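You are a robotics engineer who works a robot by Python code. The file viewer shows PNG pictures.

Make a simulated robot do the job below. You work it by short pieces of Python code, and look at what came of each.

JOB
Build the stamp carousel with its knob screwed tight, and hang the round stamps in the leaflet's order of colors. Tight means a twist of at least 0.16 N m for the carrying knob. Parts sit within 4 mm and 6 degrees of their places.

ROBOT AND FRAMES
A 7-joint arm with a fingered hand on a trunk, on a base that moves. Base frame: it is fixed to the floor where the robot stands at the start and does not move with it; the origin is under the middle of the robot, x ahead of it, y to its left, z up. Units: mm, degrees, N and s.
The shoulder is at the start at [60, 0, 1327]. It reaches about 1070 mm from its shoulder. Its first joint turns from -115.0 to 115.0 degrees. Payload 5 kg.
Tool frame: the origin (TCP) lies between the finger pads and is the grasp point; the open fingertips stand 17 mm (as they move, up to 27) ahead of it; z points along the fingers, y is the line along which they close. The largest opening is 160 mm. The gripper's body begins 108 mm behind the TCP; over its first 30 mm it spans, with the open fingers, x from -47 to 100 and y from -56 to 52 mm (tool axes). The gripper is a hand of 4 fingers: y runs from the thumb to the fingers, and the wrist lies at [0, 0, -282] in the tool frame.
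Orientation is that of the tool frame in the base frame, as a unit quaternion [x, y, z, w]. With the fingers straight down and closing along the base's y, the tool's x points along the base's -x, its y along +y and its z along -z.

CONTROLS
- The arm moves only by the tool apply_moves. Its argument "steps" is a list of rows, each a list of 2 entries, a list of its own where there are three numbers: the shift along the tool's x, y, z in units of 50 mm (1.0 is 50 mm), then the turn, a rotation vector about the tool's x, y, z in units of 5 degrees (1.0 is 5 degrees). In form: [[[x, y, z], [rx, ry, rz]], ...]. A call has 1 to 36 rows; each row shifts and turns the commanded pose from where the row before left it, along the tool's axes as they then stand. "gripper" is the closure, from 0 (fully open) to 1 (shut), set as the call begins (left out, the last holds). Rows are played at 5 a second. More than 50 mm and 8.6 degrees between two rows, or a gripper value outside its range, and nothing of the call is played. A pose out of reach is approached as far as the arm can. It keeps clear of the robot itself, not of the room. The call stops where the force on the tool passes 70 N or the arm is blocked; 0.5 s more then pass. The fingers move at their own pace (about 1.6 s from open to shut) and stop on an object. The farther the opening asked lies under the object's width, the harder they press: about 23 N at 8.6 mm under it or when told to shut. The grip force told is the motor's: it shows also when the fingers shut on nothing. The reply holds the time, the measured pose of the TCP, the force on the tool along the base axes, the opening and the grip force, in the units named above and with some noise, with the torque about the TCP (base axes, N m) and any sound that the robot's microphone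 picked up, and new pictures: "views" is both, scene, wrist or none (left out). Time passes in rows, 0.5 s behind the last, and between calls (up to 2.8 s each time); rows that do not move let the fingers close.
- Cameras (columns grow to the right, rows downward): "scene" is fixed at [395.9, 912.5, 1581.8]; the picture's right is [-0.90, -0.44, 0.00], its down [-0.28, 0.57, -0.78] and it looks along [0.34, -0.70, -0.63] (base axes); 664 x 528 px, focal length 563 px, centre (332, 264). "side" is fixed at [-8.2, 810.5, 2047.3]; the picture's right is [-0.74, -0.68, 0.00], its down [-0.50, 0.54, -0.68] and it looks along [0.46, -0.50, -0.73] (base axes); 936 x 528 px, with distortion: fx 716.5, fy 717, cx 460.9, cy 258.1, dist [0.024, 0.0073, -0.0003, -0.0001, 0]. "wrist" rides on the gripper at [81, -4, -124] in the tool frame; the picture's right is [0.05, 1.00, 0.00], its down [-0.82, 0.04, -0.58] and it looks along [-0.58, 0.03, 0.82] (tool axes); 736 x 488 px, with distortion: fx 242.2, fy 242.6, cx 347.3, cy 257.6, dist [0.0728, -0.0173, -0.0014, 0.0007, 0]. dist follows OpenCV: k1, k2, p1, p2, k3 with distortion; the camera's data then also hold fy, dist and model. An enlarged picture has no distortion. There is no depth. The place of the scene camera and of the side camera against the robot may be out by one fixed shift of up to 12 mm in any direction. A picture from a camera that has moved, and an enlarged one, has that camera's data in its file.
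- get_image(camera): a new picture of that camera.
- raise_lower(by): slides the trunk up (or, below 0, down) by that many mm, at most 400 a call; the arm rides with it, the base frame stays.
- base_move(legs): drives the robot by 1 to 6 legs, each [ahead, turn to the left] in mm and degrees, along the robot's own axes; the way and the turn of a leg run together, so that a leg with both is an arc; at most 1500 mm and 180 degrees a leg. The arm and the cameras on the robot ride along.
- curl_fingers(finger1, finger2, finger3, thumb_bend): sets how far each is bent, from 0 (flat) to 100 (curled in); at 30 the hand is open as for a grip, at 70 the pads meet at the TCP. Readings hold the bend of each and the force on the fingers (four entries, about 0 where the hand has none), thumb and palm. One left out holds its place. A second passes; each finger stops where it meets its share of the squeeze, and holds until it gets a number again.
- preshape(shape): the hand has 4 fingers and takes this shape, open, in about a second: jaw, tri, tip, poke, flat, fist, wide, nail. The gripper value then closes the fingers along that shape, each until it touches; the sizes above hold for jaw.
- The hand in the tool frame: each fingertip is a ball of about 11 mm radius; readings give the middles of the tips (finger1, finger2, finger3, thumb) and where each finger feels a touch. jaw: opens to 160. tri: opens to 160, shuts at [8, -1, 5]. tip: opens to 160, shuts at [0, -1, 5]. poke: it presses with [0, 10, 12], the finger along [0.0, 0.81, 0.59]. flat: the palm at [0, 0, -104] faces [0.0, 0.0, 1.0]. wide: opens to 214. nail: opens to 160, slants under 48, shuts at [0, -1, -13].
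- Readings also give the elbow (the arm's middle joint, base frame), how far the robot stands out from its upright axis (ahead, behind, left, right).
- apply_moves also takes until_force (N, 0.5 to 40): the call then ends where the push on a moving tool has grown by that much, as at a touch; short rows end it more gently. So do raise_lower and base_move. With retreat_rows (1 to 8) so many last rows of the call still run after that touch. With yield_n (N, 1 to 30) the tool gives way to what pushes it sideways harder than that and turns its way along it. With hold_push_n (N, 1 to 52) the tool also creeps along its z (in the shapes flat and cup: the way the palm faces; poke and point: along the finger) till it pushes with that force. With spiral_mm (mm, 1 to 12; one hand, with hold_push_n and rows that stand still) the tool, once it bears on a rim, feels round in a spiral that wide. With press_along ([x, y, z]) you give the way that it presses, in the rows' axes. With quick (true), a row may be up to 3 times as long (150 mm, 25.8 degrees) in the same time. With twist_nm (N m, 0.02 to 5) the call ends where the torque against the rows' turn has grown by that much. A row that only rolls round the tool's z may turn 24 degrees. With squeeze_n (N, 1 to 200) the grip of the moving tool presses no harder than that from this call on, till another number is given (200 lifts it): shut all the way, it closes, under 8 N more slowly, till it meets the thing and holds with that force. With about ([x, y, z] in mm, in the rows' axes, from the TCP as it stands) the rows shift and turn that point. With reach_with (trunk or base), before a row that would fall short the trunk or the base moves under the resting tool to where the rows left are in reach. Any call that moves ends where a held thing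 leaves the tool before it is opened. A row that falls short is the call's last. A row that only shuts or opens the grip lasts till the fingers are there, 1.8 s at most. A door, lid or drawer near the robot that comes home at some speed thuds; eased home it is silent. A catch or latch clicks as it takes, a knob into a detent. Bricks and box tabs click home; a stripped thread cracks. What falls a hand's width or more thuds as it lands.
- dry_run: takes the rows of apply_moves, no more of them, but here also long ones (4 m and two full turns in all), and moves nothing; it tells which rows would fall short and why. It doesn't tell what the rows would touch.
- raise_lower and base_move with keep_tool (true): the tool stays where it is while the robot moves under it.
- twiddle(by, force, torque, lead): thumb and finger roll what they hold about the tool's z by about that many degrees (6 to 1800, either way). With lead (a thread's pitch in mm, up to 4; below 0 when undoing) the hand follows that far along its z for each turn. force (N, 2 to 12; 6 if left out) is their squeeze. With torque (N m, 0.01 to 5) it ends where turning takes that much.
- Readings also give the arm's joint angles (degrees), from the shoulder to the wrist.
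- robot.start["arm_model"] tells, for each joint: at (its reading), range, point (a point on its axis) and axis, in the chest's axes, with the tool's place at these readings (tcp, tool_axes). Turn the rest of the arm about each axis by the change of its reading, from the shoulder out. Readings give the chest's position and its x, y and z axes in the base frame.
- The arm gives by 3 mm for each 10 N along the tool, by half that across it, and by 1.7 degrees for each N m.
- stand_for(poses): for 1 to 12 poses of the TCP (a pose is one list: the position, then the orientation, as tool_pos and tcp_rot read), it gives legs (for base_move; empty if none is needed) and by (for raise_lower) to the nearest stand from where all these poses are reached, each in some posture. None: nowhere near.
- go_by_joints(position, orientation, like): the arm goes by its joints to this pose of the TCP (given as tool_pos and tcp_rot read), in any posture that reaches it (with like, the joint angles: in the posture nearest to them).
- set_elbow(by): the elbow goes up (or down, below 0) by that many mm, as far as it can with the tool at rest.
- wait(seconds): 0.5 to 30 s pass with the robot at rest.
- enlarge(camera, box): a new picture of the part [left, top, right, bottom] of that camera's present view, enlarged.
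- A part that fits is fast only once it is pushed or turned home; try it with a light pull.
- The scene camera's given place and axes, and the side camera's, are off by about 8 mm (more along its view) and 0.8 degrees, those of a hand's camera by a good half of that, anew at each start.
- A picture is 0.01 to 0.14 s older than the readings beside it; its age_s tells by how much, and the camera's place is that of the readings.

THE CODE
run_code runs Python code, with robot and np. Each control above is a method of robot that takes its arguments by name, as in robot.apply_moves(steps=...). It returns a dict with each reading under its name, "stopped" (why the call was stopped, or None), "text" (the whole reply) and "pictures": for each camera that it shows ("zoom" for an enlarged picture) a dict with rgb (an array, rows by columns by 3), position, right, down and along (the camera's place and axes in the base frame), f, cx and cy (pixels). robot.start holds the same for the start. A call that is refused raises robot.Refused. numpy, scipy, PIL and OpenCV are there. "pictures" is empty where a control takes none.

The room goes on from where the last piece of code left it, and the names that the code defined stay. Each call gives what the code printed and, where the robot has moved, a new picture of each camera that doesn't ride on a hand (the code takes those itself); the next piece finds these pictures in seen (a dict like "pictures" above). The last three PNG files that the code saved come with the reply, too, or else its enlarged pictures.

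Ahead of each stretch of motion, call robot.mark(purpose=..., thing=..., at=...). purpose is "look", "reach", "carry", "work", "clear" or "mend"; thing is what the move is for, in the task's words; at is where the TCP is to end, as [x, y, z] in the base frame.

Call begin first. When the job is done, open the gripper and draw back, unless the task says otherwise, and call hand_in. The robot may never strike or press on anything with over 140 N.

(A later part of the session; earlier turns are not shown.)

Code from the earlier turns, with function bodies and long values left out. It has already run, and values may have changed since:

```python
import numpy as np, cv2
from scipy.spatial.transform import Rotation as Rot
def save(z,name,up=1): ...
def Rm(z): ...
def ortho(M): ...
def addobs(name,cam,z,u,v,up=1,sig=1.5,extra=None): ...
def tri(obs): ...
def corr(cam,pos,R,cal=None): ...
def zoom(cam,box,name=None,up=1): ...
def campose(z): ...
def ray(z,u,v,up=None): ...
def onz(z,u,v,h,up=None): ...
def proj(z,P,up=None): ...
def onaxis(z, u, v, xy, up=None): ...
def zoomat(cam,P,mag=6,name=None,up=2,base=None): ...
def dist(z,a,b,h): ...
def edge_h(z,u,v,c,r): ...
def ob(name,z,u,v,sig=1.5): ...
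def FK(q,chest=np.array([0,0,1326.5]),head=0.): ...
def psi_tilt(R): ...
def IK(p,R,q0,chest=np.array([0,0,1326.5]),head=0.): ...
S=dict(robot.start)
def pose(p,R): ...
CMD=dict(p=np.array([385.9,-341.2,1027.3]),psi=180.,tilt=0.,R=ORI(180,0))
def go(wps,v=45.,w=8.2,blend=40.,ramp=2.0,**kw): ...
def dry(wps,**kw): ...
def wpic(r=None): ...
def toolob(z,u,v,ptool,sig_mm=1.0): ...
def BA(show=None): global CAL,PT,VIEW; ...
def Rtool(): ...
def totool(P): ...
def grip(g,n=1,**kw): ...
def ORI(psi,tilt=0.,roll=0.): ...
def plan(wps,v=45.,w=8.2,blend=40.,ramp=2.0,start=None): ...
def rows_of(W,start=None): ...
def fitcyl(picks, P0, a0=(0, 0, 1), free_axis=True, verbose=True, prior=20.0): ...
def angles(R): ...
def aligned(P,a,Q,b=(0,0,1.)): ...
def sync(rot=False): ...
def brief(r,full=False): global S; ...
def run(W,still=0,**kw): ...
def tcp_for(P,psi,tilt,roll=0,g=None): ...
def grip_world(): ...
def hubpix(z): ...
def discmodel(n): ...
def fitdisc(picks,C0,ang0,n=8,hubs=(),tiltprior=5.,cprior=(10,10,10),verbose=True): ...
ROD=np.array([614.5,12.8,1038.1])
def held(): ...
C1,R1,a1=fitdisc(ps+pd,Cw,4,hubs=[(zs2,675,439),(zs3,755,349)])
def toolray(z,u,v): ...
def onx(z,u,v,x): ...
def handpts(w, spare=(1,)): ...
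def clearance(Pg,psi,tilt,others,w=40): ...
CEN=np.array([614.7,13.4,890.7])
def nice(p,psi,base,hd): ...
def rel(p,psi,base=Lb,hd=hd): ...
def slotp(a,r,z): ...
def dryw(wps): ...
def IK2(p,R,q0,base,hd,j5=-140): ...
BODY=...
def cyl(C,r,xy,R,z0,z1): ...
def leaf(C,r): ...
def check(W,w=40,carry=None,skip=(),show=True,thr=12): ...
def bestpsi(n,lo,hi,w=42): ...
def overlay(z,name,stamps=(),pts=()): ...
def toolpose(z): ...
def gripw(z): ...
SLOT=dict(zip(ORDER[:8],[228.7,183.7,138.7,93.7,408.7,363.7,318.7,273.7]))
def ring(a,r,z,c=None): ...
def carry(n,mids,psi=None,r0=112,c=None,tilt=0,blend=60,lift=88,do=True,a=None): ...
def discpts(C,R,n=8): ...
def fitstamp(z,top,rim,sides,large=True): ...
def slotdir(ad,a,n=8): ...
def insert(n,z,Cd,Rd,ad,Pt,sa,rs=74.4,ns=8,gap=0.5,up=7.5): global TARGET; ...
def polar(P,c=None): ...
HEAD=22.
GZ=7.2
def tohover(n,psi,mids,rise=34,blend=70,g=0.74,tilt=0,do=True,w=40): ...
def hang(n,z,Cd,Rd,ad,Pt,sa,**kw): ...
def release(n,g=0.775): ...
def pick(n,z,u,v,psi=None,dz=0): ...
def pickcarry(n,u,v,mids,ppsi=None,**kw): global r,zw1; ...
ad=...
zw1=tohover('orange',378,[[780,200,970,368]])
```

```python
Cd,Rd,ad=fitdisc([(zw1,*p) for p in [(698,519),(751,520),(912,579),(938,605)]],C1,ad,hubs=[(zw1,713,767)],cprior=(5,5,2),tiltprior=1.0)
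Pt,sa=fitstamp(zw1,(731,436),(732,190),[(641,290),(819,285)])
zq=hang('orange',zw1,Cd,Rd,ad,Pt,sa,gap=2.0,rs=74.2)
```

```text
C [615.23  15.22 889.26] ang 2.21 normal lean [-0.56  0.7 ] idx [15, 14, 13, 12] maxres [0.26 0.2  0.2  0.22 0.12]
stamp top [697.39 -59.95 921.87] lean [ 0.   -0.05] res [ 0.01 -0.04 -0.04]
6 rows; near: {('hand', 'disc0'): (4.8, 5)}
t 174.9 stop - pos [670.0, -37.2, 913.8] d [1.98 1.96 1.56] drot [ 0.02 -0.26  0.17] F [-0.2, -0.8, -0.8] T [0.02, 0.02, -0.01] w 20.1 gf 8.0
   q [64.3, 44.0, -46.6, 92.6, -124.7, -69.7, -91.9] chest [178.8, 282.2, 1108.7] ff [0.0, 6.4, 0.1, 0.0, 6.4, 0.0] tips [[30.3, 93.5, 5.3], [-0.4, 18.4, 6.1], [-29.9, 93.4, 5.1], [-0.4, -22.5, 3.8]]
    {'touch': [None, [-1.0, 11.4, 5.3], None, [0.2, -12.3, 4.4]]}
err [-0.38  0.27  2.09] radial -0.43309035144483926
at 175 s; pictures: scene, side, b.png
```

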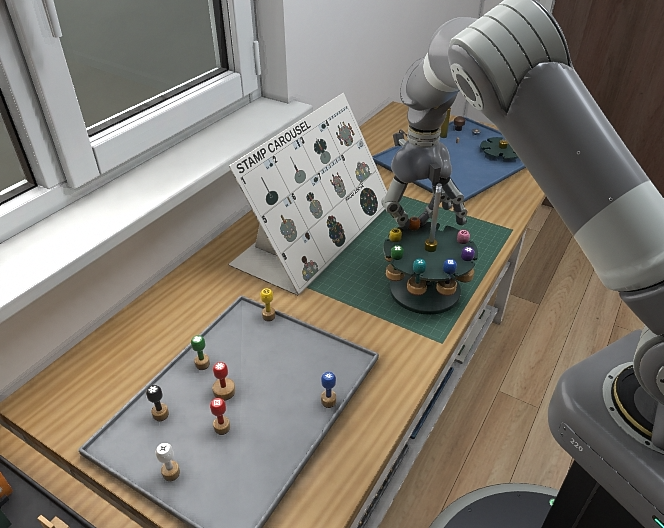

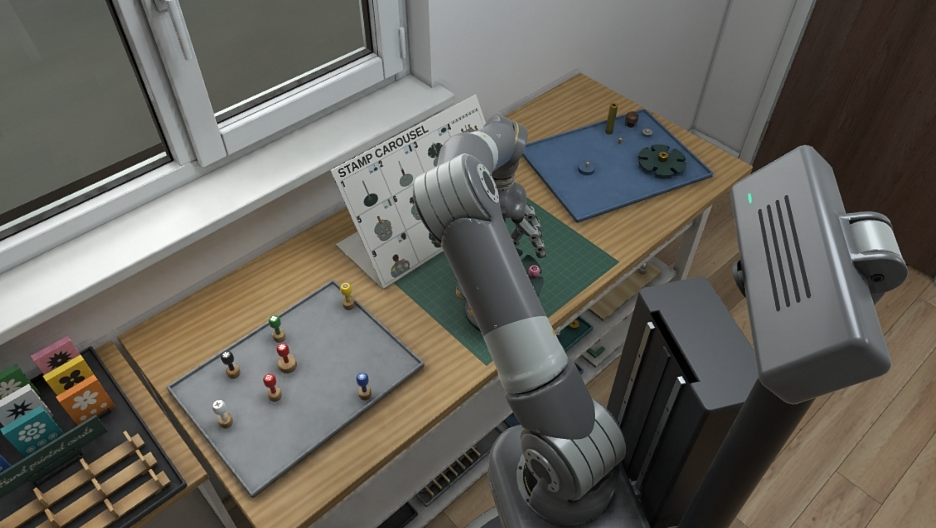

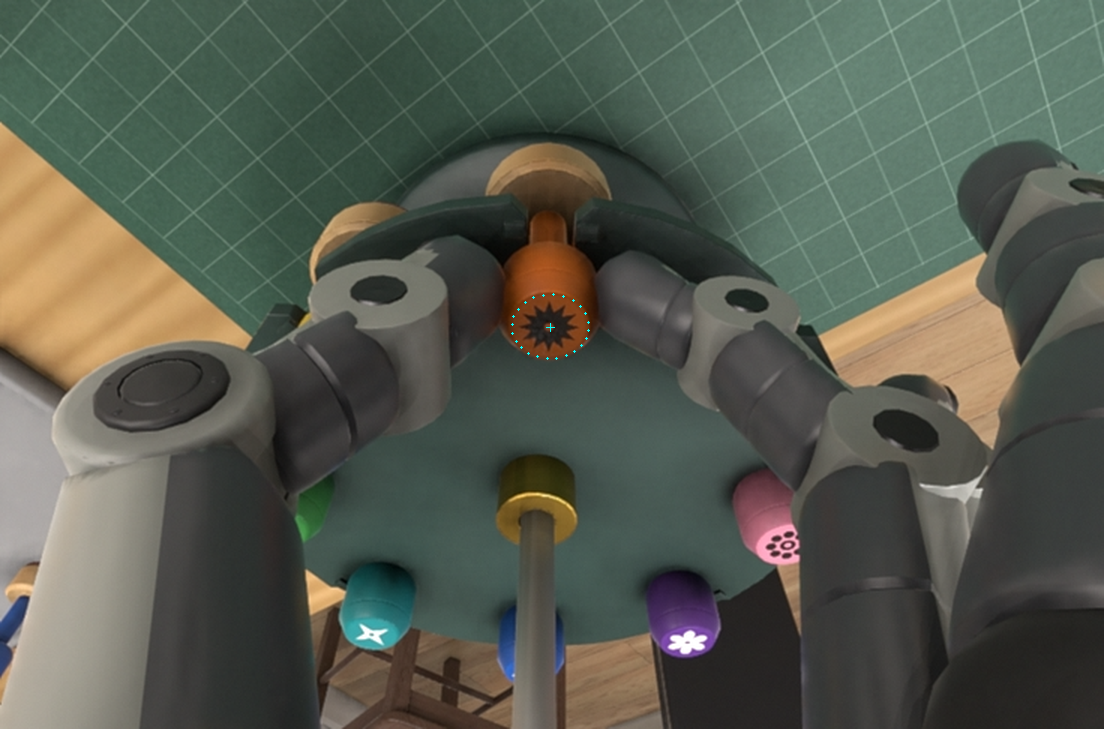

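```python
def clr_at(a,c,rs,neigh,psi,tilt,w,roll=0,extra=()):
    C0,r0=handpts(w); C0=np.r_[C0,[q for q,_ in BODY]]; r0=np.r_[r0,[q for _,q in BODY]]
    g=ring(a,rs,c[2]+HEAD+1.5-GZ,c); p=tcp_for(g,psi,tilt,roll); C=p+C0@ORI(psi,tilt,roll).T
    out=[]
    for b in neigh:
        o=ring(b,rs,c[2]+HEAD,c); out.append(min(cyl(C,r0,o,12,o[2]-24,o[2]-4),cyl(C,r0,o,9,o[2]-5,o[2])))
    out.append(cyl(C,r0,c,rs+20,c[2]-6,c[2])); out.append(cyl(C,r0,ROD,5,800,ROD[2])); out.append(cyl(C,r0,c,12,c[2],c[2]+16))
    return np.round(out,1)
for tilt in (0,10,20):
    for dp in(-5,0,5):
        print(tilt,dp,[list(clr_at(272,CEN,74.2,[317,227],272+dp,tilt,w)) for w in (20,33)])
bestpsi('redL',250,380)
```

```text
0 -5 [[np.float64(11.3), np.float64(4.7), np.float64(3.3), np.float64(17.5), np.float64(52.3)], [np.float64(7.2), np.float64(1.8), np.float64(3.3), np.float64(17.5), np.float64(53.8)]]
0 0 [[np.float64(10.1), np.float64(6.5), np.float64(3.8), np.float64(17.2), np.float64(52.4)], [np.float64(5.4), np.float64(3.9), np.float64(3.8), np.float64(17.2), np.float64(54.6)]]
0 5 [[np.float64(9.1), np.float64(8.5), np.float64(3.8), np.float64(17.5), np.float64(50.4)], [np.float64(3.9), np.float64(6.3), np.float64(3.8), np.float64(17.5), np.float64(52.2)]]
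10 -5 [[np.float64(12.4), np.float64(6.4), np.float64(3.8), np.float64(42.9), np.float64(52.0)], [np.float64(8.4), np.float64(3.0), np.float64(3.8), np.float64(42.9), np.float64(53.5)]]
10 0 [[np.float64(11.0), np.float64(8.1), np.float64(3.8), np.float64(42.9), np.float64(52.4)], [np.float64(6.5), np.float64(5.1), np.float64(3.8), np.float64(42.9), np.float64(54.5)]]
10 5 [[np.float64(9.9), np.float64(10.3), np.float64(3.8), np.float64(43.0), np.float64(50.5)], [np.float64(4.9), np.float64(7.7), np.float64(3.8), np.float64(43.0), np.float64(52.1)]]
20 -5 [[np.float64(13.3), np.float64(7.5), np.float64(3.7), np.float64(58.2), np.float64(51.8)], [np.float64(9.0), np.float64(3.9), np.float64(3.7), np.float64(59.7), np.float64(53.3)]]
20 0 [[np.float64(12.0), np.float64(9.4), np.float64(3.7), np.float64(58.9), np.float64(52.4)], [np.float64(7.1), np.float64(6.3), np.float64(3.7), np.float64(61.0), np.float64(54.5)]]
20 5 [[np.float64(10.7), np.float64(11.6), np.float64(3.7), np.float64(57.0), np.float64(50.5)], [np.float64(5.4), np.float64(8.9), np.float64(3.7), np.float64(58.7), np.float64(52.1)]]
redL [(np.float64(7.9), 250), (np.float64(12.3), 254), (np.float64(17.1), 258), (np.float64(18.1), 262), (np.float64(19.3), 266), (np.float64(20.9), 270), (np.float64(22.8), 274), (np.float64(24.9), 278), (np.float64(27.2), 282), (np.float64(29.6), 286), (np.float64(31.9), 290), (np.float64(34.3), 294), (np.float64(34.2), 298), (np.float64(32.3), 302), (np.float64(32.5), 306), (np.float64(34.6), 310), (np.float64(38.6), 314), (np.float64(42.5), 318), (np.float64(42.6), 322), (np.float64(42.5), 326), (np.float64(41.1), 330), (np.float64(38.5), 334), (np.float64(36.0), 338), (np.float64(33.5), 342), (np.float64(31.0), 346), (np.float64(28.6), 350), (np.float64(26.3), 354), (np.float64(24.1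), 358), (np.float64(21.8), 362), (np.float64(19.8), 366), (np.float64(18.1), 370), (np.float64(16.6), 374), (np.float64(15.5), 378)]
at 175 s; pictures: none, as the robot has not moved
```

```python
release('orange')
zw1=tohover('redL',320,[list(ring(0,125,960))+[320], list(ring(45,200,960))],blend=60)
```

```text
t 176.4 stop - pos [669.9, -37.1, 913.9] d [1.88 2.06 1.66] drot [ 0.02 -0.26  0.17] F [0.0, -0.4, -0.7] T [-0.01, 0.04, -0.02] w 35.1 gf 0.0
   q [64.3, 44.0, -46.6, 92.6, -124.7, -69.7, -91.8] chest [178.8, 282.3, 1108.7] ff [0.0, 0.0, 0.0, 0.0, 0.1, 0.0] tips [[30.6, 124.4, -14.1], [0.3, 28.8, 6.7], [-30.0, 120.3, -10.4], [-0.6, -29.9, 3.5]]
    {'mean force': [0.09, 0.12, -0.39]}
15 rows; near: {('hand', 'disc0'): (7.6, 0), ('hand', 'yellowL'): (8.9, 0), ('hand', 'orange'): (4.4, 0)}
every row is in reach
t 179.9 stop - pos [831.7, 433.6, 881.4] d [-1.75  2.18  1.21] drot [ 0.07 -0.15  0.01] F [-0.3, -0.2, 0.0] T [0.01, -0.01, 0.01] w 40.6 gf 0.1
   q [22.6, 50.0, -40.6, 83.7, -125.3, -69.9, -44.3] chest [178.7, 282.4, 1109.2] ff [0.0, 0.0, 0.0, 0.0, 0.0, 0.1] tips [[29.8, 125.0, -15.4], [0.2, 30.8, 6.6], [-30.1, 121.2, -10.8], [-0.1, -32.9, 3.7]]
redL expected at [569.66 467.29]
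at 180 s; pictures: scene, side, c.png, a.png
```

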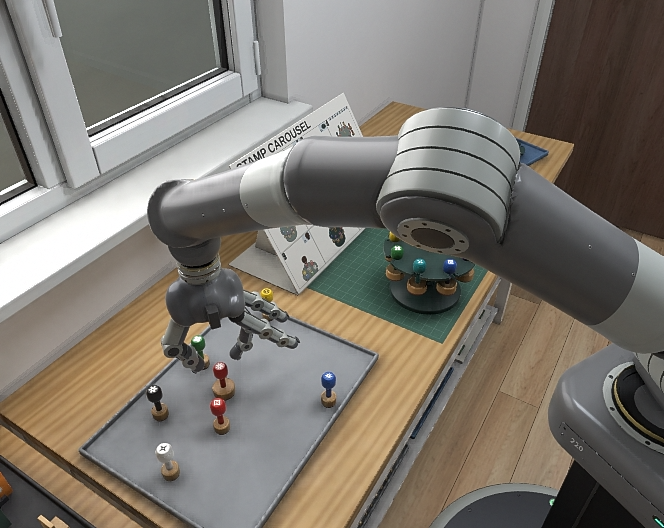

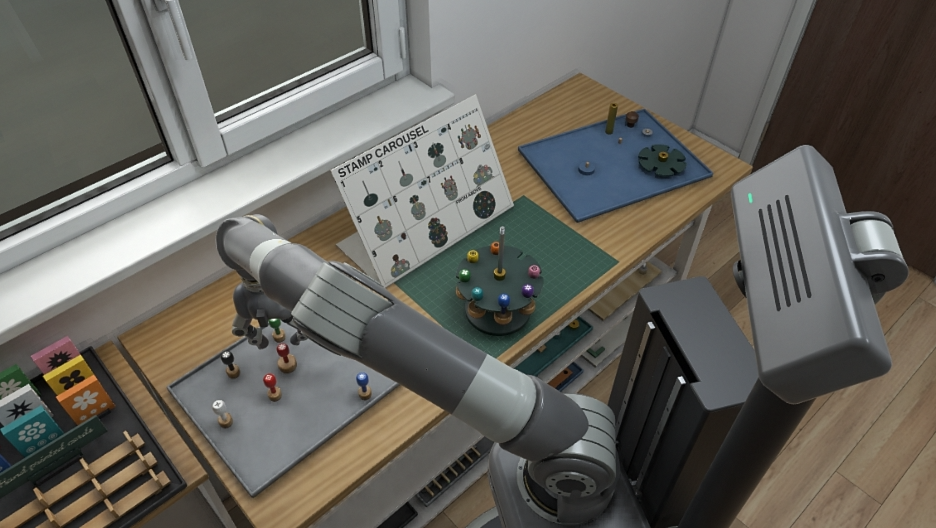

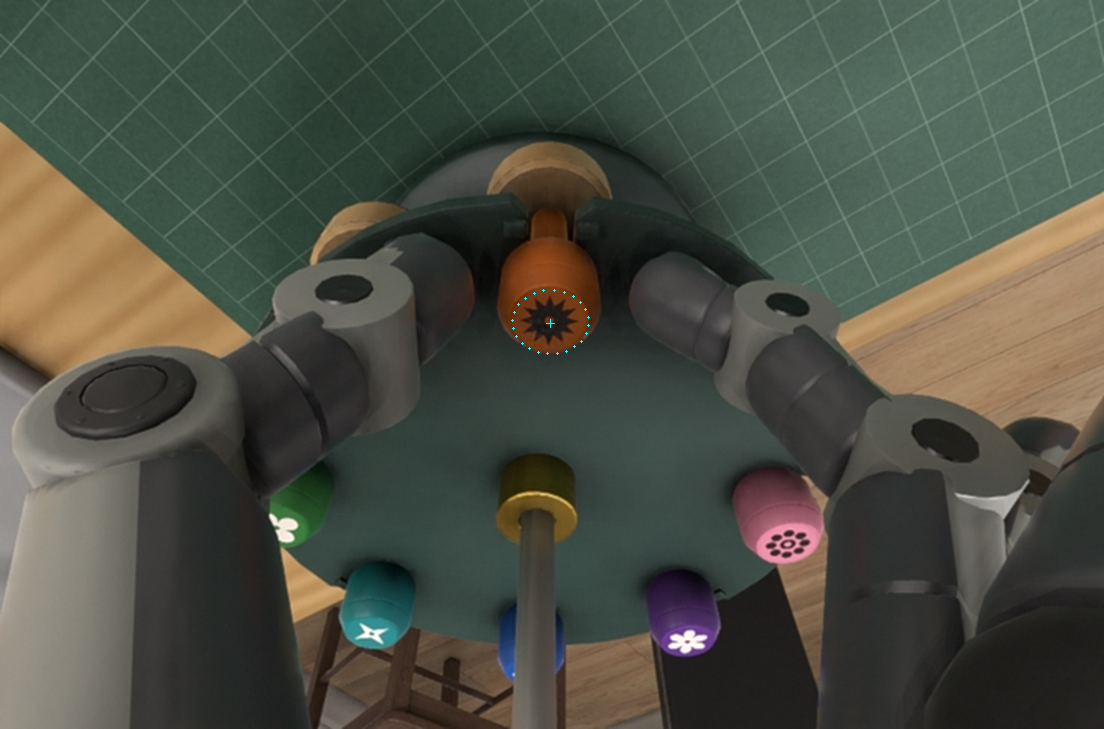

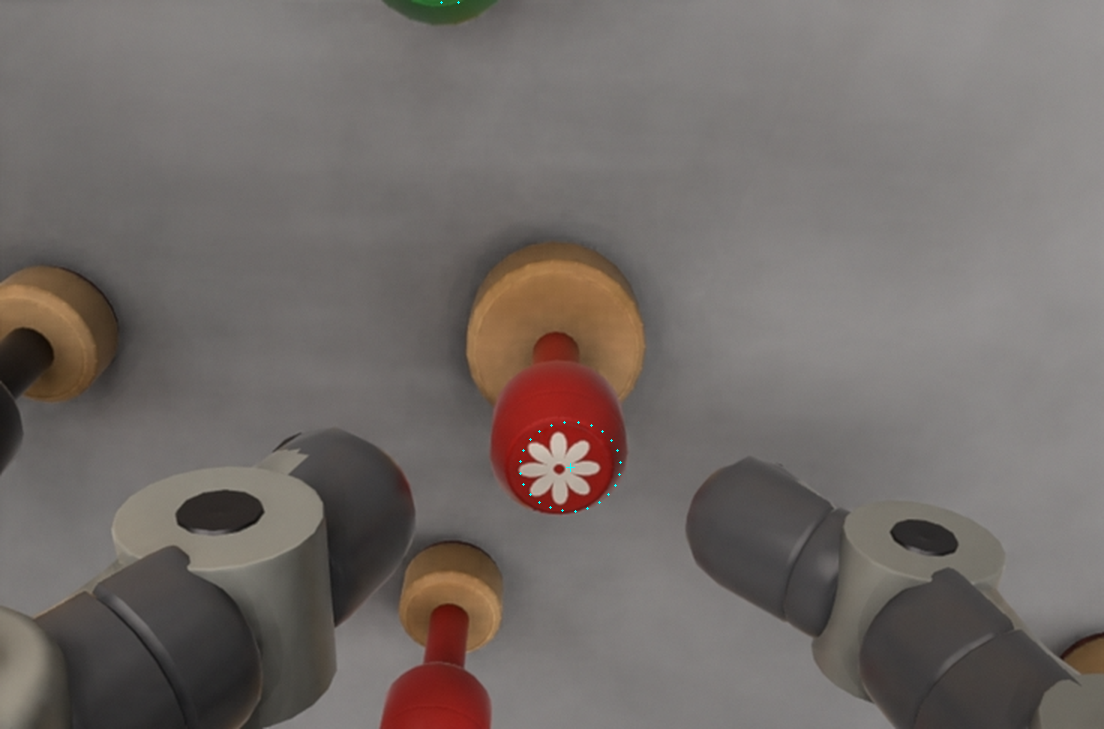

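```python
SLOT['redL']=272.2
pickcarry('redL',559,468.5,[list(ring(30,170,955))+[320], list(ring(-10,140,945))+[312], list(ring(-45,135,935))+[298], list(ring(-72,128,925))+[282]],blend=40,psi=274)
```

```text
picture pose [835.94 433.84 877.93] reading [831.9  433.83 877.2 ]
redL seen at [834.7  433.12 856.35] move [ -1.24  -0.71 -28.78]
4 rows; near: {}
t 181.0 stop - pos [833.3, 432.7, 852.1] d [1.09 1.99 0.69] drot [ 0.07 -0.15  0.12] F [0.0, -1.0, -0.2] T [0.01, -0.02, -0.02] w 40.6 gf 0.0
   q [22.9, 52.1, -39.8, 84.6, -124.6, -66.8, -46.6] chest [178.8, 282.4, 1109.2] ff [0.0, 0.0, 0.0, 0.1, 0.1, 0.1] tips [[29.8, 125.0, -15.4], [0.2, 30.8, 6.6], [-30.1, 121.2, -10.8], [-0.1, -32.9, 3.7]]
err [ 2.84 -0.18 -0.52]
t 182.7 stop - pos [833.3, 432.8, 852.3] d [1.09 2.09 0.89] drot [ 0.07 -0.15  0.12] F [-0.2, -0.1, -0.7] T [0.0, -0.02, -0.01] w 18.9 gf 7.9
   q [22.9, 52.0, -39.8, 84.6, -124.6, -66.8, -46.6] chest [178.8, 282.4, 1109.2] ff [0.1, 7.6, 0.1, 0.0, 7.7, 0.0] tips [[30.2, 114.0, -5.5], [-0.1, 18.6, 6.0], [-30.2, 111.6, -3.6], [-1.2, -23.2, 4.3]]
    {'mean force': [-0.07, 0.12, 0.1], 'touch': [None, [0.7, 11.2, 5.9], None, [-1.4, -13.2, 4.2]]}
19 rows; near: {('load', 'disc0'): (11.0, 17)}
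every row is in reach
t 187.0 stop - pos [622.1, -96.7, 922.1] d [3.4  1.84 2.4 ] drot [ 0.09 -0.24  0.05] F [0.2, 0.9, -0.1] T [0.02, -0.01, 0.0] w 18.8 gf 7.7
   q [68.7, 46.4, -52.5, 91.6, -118.7, -73.6, -58.0] chest [178.6, 282.3, 1108.8] ff [0.1, 7.6, 0.1, 0.1, 7.6, 0.0] tips [[30.4, 95.0, 5.2], [-0.1, 18.6, 6.0], [-30.2, 94.6, 3.6], [-1.2, -23.2, 4.3]]
    {'touch': [None, [0.7, 11.7, 5.6], None, [-0.9, -13.3, 4.1]]}
at 187 s; pictures: scene, side, a.png
```

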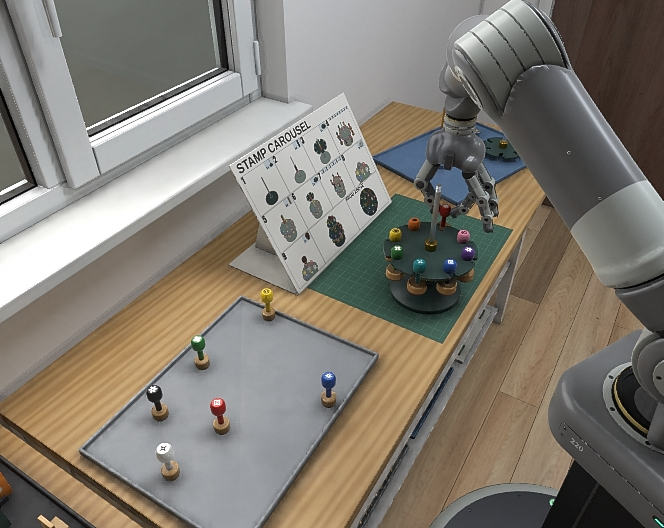

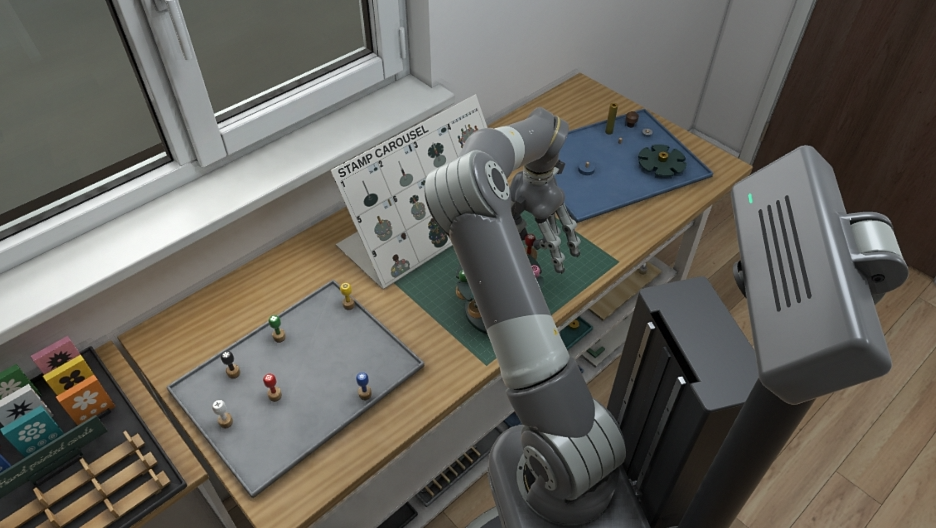

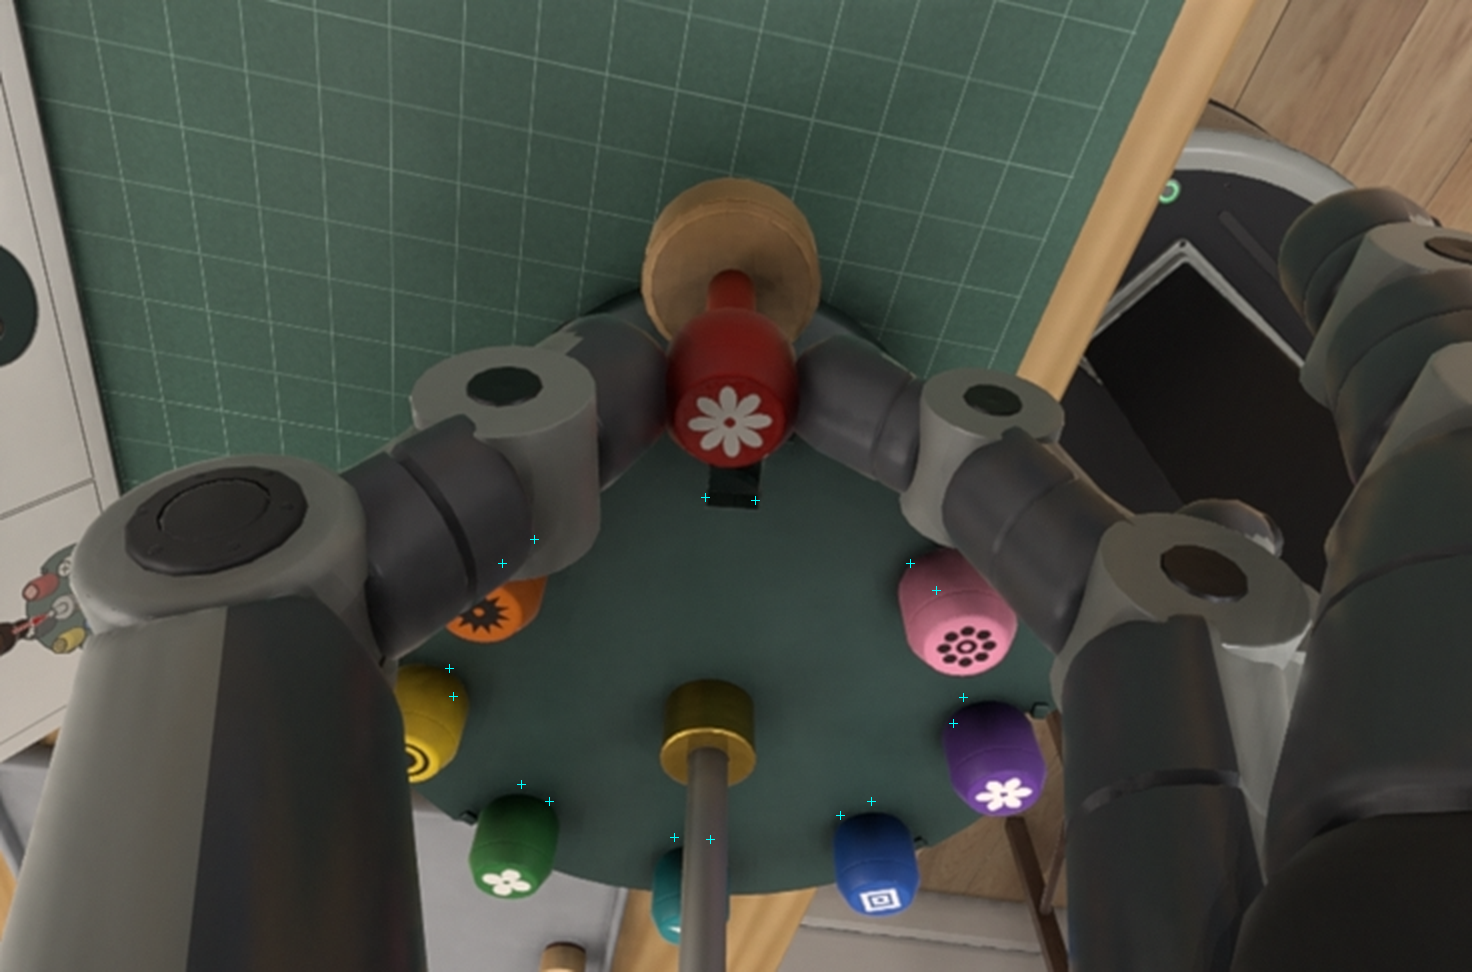

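```python
Cd,Rd,ad=fitdisc([(zw1,*p) for p in [(706,506),(759,509)]],C1,ad,hubs=[(zw1,708.5,756.5)],cprior=(5,5,1.5),tiltprior=0.5)
Pt,sa=fitstamp(zw1,(729.5,422),(733,178),[(641,278),(820,275)])
zq=hang('redL',zw1,Cd,Rd,ad,Pt,sa,gap=2.0,rs=74.2)
```

```text
C [614.54  16.61 891.41] ang 2.19 normal lean [-0.03  0.15] idx [13, 12] maxres [0.28 0.3  0.02]
stamp top [623.18 -95.85 925.65] lean [ 0.05 -0.41] res [ 0.04 -0.12 -0.11]
7 rows; near: {('hand', 'disc0'): (2.3, 6), ('hand', 'pink'): (4.5, 6)}
t 189.2 stop - pos [614.6, -60.6, 910.4] d [ 1.69 -0.2   0.75] drot [ 0.17 -0.32  0.05] F [0.6, 0.3, 1.1] T [0.01, 0.0, 0.02] w 18.6 gf 8.1
   q [63.4, 44.1, -53.8, 98.7, -119.7, -69.3, -59.5] chest [178.7, 282.3, 1108.9] ff [0.1, 7.9, 0.1, 0.0, 7.6, 0.0] tips [[30.4, 95.0, 5.2], [-0.1, 18.6, 6.0], [-30.2, 94.6, 3.6], [-1.2, -23.2, 4.3]]
    {'touch': [None, [0.7, 11.4, 6.9], None, [-1.4, -12.9, 4.1]]}
err [-1.22 -3.42 -2.5 ] radial 3.363249036302273
at 189 s; pictures: scene, side, b.png
```

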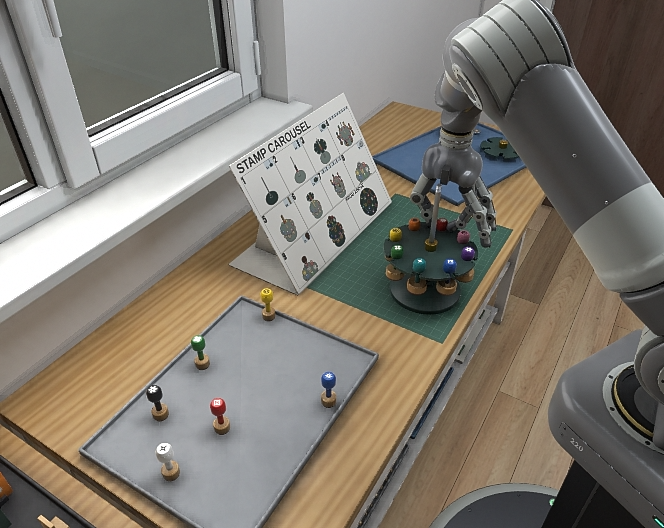

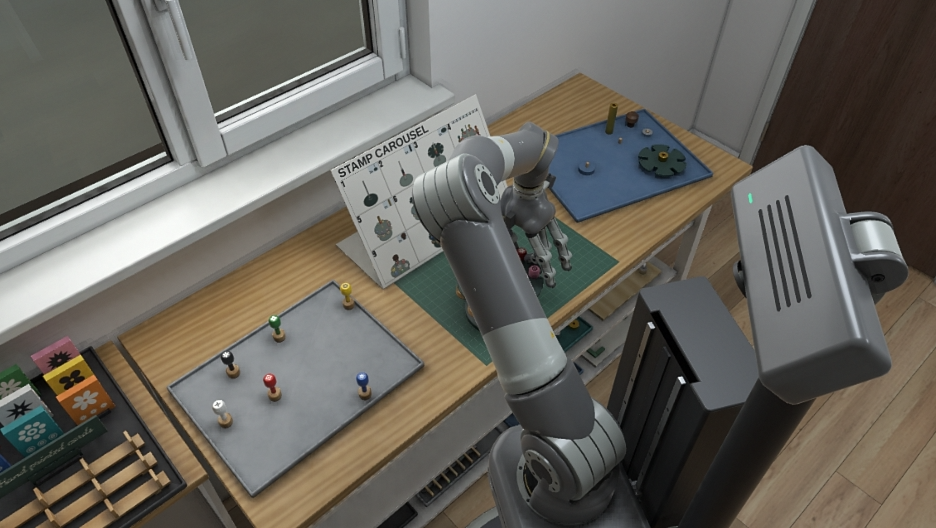

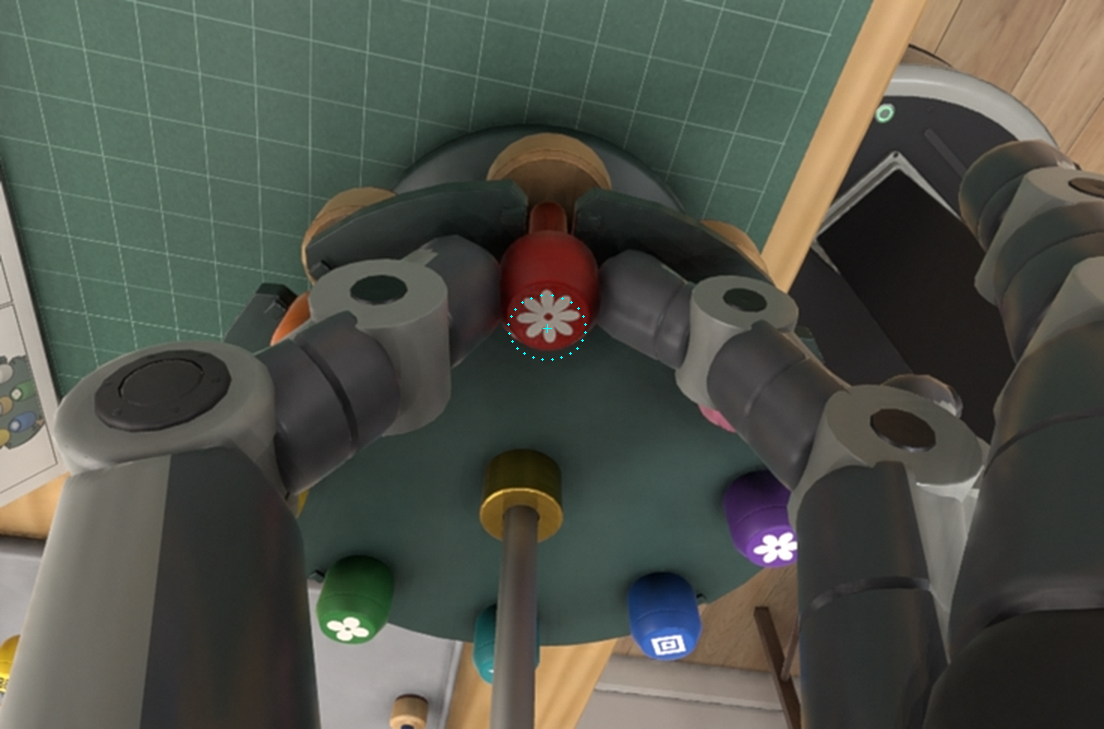

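```python
h=onz(zq,521,512,906.5); 
for zt in (912.7,914): print(np.linalg.norm((onz(zq,548,316,zt)-h)[:2]), h)
print({k:v for k,v in S.items() if k not in('pictures','text')})
def quat(psi,tilt=0,roll=0): return list(Rot.from_matrix(ORI(psi,tilt,roll)).as_quat())
poses=[[799.3,-681.3,868]+quat(300),[614.5,13,1135]+quat(300),[613.9,-659,808]+quat(280),[614.5,13,1005]+quat(280)]
print(robot.stand_for(poses=[list(map(float,p)) for p in poses])['text'])
```

```text
72.39664255153144 [616.12  13.29 906.5 ]
73.2305521350964 [616.12  13.29 906.5 ]
{'stopped': None, 'time_s': 189.2, 'tool_pos': [614.6, -60.6, 910.4], 'tcp_rot': [0.732, -0.682, 0.001, -0.003], 'ft_force': [0.6, 0.3, 1.1], 'torque': [0.01, 0.0, 0.02], 'gripper_width': 18.6, 'gripper_force': 8.1, 'shape': 'tip', 'bend': [27.0, 66.0, 26.0, 65.0], 'finger forces': [0.1, 7.9, 0.1, 0.0, 7.6, 0.0], 'fingertips': [[30.4, 95.0, 5.2], [-0.1, 18.6, 6.0], [-30.2, 94.6, 3.6], [-1.2, -23.2, 4.3]], 'touch': [None, [0.7, 11.4, 6.9], None, [-1.4, -12.9, 4.1]], 'joint angles': [63.4, 44.1, -53.8, 98.7, -119.7, -69.3, -59.5], 'elbow': [492.2, 270.9, 1367.2], "joints allow a turn about the tool's z of": [230.0, -140.0], 'trunk travel left (down, up)': [-718.0, 272.0], 'robot x, y, heading': [175.6, 284.4, 57.8], 'stands out': [302.0, 302.0, 345.0, 626.0], 'chest position': [178.7, 282.3, 1108.9], 'chest axes': [[0.5342, 0.8454, 0.0001], [-0.8454, 0.5342, 0.0002], [0.0001, -0.0001, 1.0]]}
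legs: [[0.0, 35.5], [-645.2, 0.0], [0.0, -35.5]]
by: 0.0
at 189 s; pictures: scene, side
```

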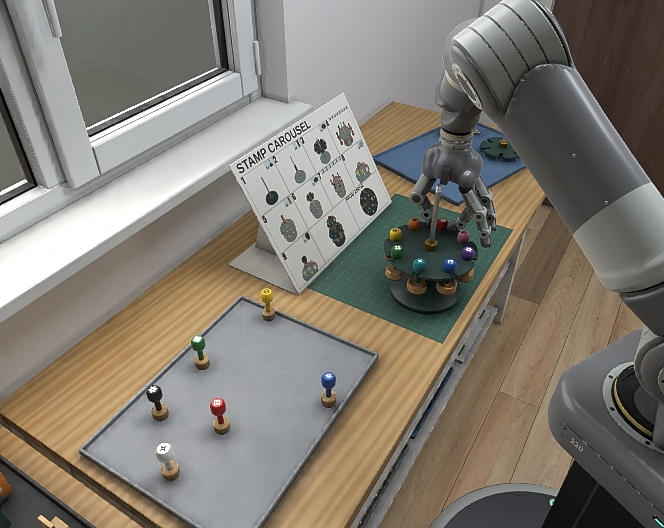

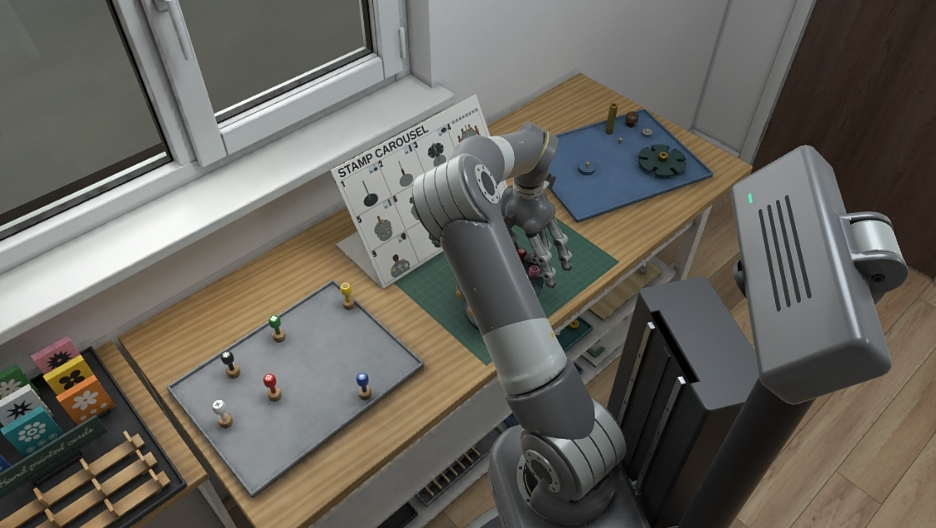

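```python
def drive(b,legs,n=20):
    x,y,h=b; out=[(x,y,h)]
    for d,t in legs:
        for i in range(n):
            hm=np.radians(h+t/n/2); x+=d/n*np.cos(hm); y+=d/n*np.sin(hm); h+=t/n; out.append((x,y,h))
    return np.array(out)
def ride(q,b0,b1):
    dh=b1[2]-b0[2]; Rz=Rot.from_euler('z',dh,degrees=True).as_matrix()
    q=np.array(q,float); p=Rz@(q[:3]-[b0[0],b0[1],0])+[b1[0],b1[1],0]
    return np.r_[p,q[3]+dh,q[4:]]
def emu(wps,b1):
    b0=S['robot x, y, heading']; Wp=[list(ride(list(w)+[0,0][:6-len(w)],b1,b0)) for w in wps]
    W=plan(Wp,v=130,w=25,blend=1,ramp=0)
    if len(W)>36: W=W[np.linspace(0,len(W)-1,36).round().astype(int)]
    t=robot.dry_run(steps=rows_of(W)); print(len(W),t['text'].split('fingertips')[0])
b0=S['robot x, y, heading']
for legs in ([[-150,32],[-400,0],[-150,-15]],[[-150,30],[-550,0]]):
    B=drive(b0,legs); b1=B[-1]; print(legs,b1,'min gap to table',min(505+.095*y-x for x,y,h in B))
    q0=[617,-90,960,274,0,0]
    print('hand after',ride(q0,b0,b1))
    qq=np.array(S['joint angles'])
    for w in [[799,-681,868,320],[614.5,13,1135,385],[614.5,13,990,385],[614,-659,808,308],[614.5,13,1050,368],[714,-744,790,320],[772,-749,815,320],[614.5,13,1050,385]]:
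        q,e=IK(np.array(w[:3],float),ORI(w[3]),qq,np.array([b1[0],b1[1],1109]),b1[2]); print(w,np.round(q),round(e,1))
    emu([[799,-681,910,320],[799,-681,868,320],[799,-681,930,320],[614.5,13,1135,385],[614.5,13,990,385],[614.5,13,1070,385],[614,-659,850,308],[614,-659,808,308],[614.5,13,1060,368],[614.5,13,1005,368]],b1)
```

```text
[[-150, 32], [-400, 0], [-150, -15]] [ 112.85 -406.01   74.8 ] min gap to table 345.2221211153169
hand after [ 644.43 -634.99  960.    291.      0.      0.  ]
[799, -681, 868, 320] [  86.   69.  -41.   46. -114.  -90.  -64.] 0.0
[614.5, 13, 1135, 385] [  17.   30.  -33.   72. -133. -100.  -58.] 0.0
[614.5, 13, 990, 385] [  16.   36.  -33.   85. -138.  -77.  -71.] 0.0
[614, -659, 808, 308] [  75.   54.  -46.   97. -116.  -60.  -88.] 0.0
[614.5, 13, 1050, 368] [  14.   33.  -37.   81. -135.  -86.  -50.] 0.0
[714, -744, 790, 320] [  88.   69.  -42.   63. -115.  -75.  -84.] 0.0
[772, -749, 815, 320] [  93.   75.  -41.   41. -113.  -87.  -70.] 0.0
[614.5, 13, 1050, 385] [  16.   32.  -33.   81. -137.  -85.  -66.] 0.0
22 every row is in reach

[[-150, 30], [-550, 0]] [ 110.63 -406.86   87.8 ] min gap to table 355.714180385277
hand after [ 680.1 -510.4  960.   304.     0.     0. ]
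[799, -681, 868, 320] [ 101.   73.  -42.   37. -111.  -94.  -60.] 0.0
[614.5, 13, 1135, 385] [  29.   33.  -38.   68. -128. -102.  -60.] 0.0
[614.5, 13, 990, 385] [  28.   39.  -37.   83. -133.  -79.  -73.] 0.0
[614, -659, 808, 308] [  87.   56.  -48.   94. -113.  -63.  -87.] 0.0
[614.5, 13, 1050, 368] [  26.   36.  -41.   78. -130.  -89.  -52.] 0.0
[714, -744, 790, 320] [ 102.   71.  -43.   58. -113.  -78.  -81.] 0.0
[772, -749, 815, 320] [ 109.   79.  -41.   31. -111.  -92.  -64.] 0.1
[614.5, 13, 1050, 385] [  28.   36.  -38.   78. -132.  -88.  -68.] 0.0
22 every row is in reach
at 189 s; pictures: scene, side
```

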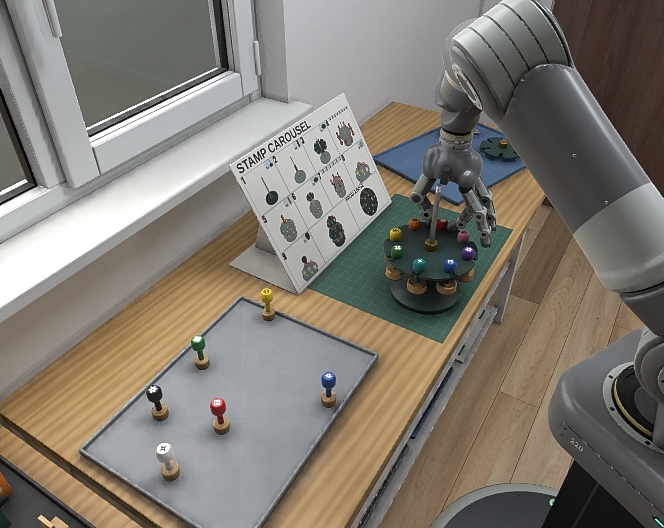

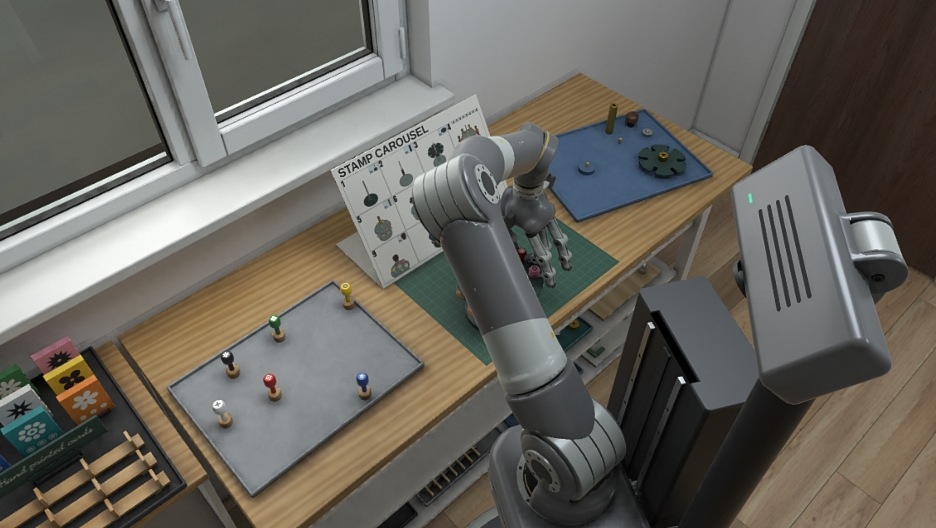

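```python
release('redL',g=0.79)
W=plan([list(CMD['p']+[0,0,34]),[617,-100,965,280]],blend=14); check(W,w=33)
robot.mark(purpose='clear',thing='large red stamp',at=[617,-100,965])
r=run(W,gripper=0.79)
b0=S['robot x, y, heading']
for legs in ([[-200,36],[-500,-19]],[[-180,37],[-520,-20]]):
    B=drive(b0,legs); print(B[-1],'gap',min(505+.095*y-x for x,y,h in B))
    q0=np.r_[CMD['p'],CMD['psi'],0,0]; Wb=np.array([ride(q0,b0,b) for b in B[1:]]); check(Wb,thr=60); print(Wb[::5,:4])
```

```text
t 190.8 stop - pos [614.7, -60.5, 910.3] d [ 1.79 -0.1   0.65] drot [ 0.01 -0.32  0.13] F [-0.5, 0.1, 0.7] T [0.0, 0.03, 0.02] w 35.0 gf 7.8
   q [63.4, 44.2, -53.8, 98.6, -119.7, -69.3, -59.4] chest [178.7, 282.3, 1108.8] ff [0.0, 0.0, 0.0, 0.0, 0.0, 0.1] tips [[29.9, 123.0, -13.2], [-0.2, 26.4, 4.8], [-30.6, 121.2, -11.9], [0.7, -29.3, 1.9]]
    {'mean force': [0.05, 0.01, 0.63]}
4 rows; near: {('hand', 'disc0'): (4.6, 0), ('hand', 'pink'): (3.4, 0), ('hand', 'orange'): (9.3, 0), ('hand', 'redL'): (0.2, 0)}
t 192.1 stop - pos [618.2, -98.3, 966.0] d [1.2 1.7 1. ] drot [ 0.15  0.18 -0.02] F [-0.4, 0.4, 0.2] T [0.02, 0.01, -0.02] w 32.6 gf 0.0
   q [68.3, 43.0, -53.8, 89.5, -120.7, -78.9, -59.7] chest [178.7, 282.2, 1108.8] ff [0.0, 0.0, 0.1, 0.0, 0.0, 0.1] tips [[30.4, 125.3, -15.7], [-0.8, 28.7, 6.7], [-29.4, 123.8, -14.4], [-0.2, -30.0, 3.5]]
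[  77.91 -401.58   74.8 ] gap 356.418
40 rows; near: {('hand', 'rod'): (0.6, 19), ('hand', 'disc0'): (56.3, 22), ('hand', 'hub0'): (41.0, 19), ('hand', 'pink'): (35.8, 9), ('hand', 'greenL'): (54.2, 19), ('hand', 'yellowL'): (34.7, 20), ('hand', 'orange'): (34.2, 19), ('hand', 'redL'): (32.9, 21)}
[[ 623.66  -94.49  965.    281.8 ]
 [ 654.2   -63.96  965.    290.8 ]
 [ 679.58  -29.03  965.    299.8 ]
 [ 699.19    9.45  965.    308.8 ]
 [ 710.9     7.52  965.    315.05]
 [ 704.87 -165.43  965.    310.3 ]
 [ 684.54 -337.29  965.    305.55]
 [ 650.04 -506.88  965.    300.8 ]]
[  86.81 -402.7    74.8 ] gap 356.418
40 rows; near: {('hand', 'rod'): (-11.5, 19), ('hand', 'disc0'): (56.3, 22), ('hand', 'hub0'): (40.3, 18), ('hand', 'pink'): (35.1, 8), ('hand', 'greenL'): (43.8, 19), ('hand', 'yellowL'): (34.7, 20), ('hand', 'orange'): (34.1, 20), ('hand', 'redL'): (33.1, 22)}
[[ 624.51  -93.24  965.    281.85]
 [ 658.56  -56.02  965.    291.1 ]
 [ 686.19  -13.81  965.    300.35]
 [ 706.68   32.3   965.    309.6 ]
 [ 718.7    35.07  965.    316.  ]
 [ 714.94 -145.47  965.    311.  ]
 [ 695.45 -325.01  965.    306.  ]
 [ 660.4  -502.16  965.    301.  ]]
at 192 s; pictures: scene, side, c.png
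```

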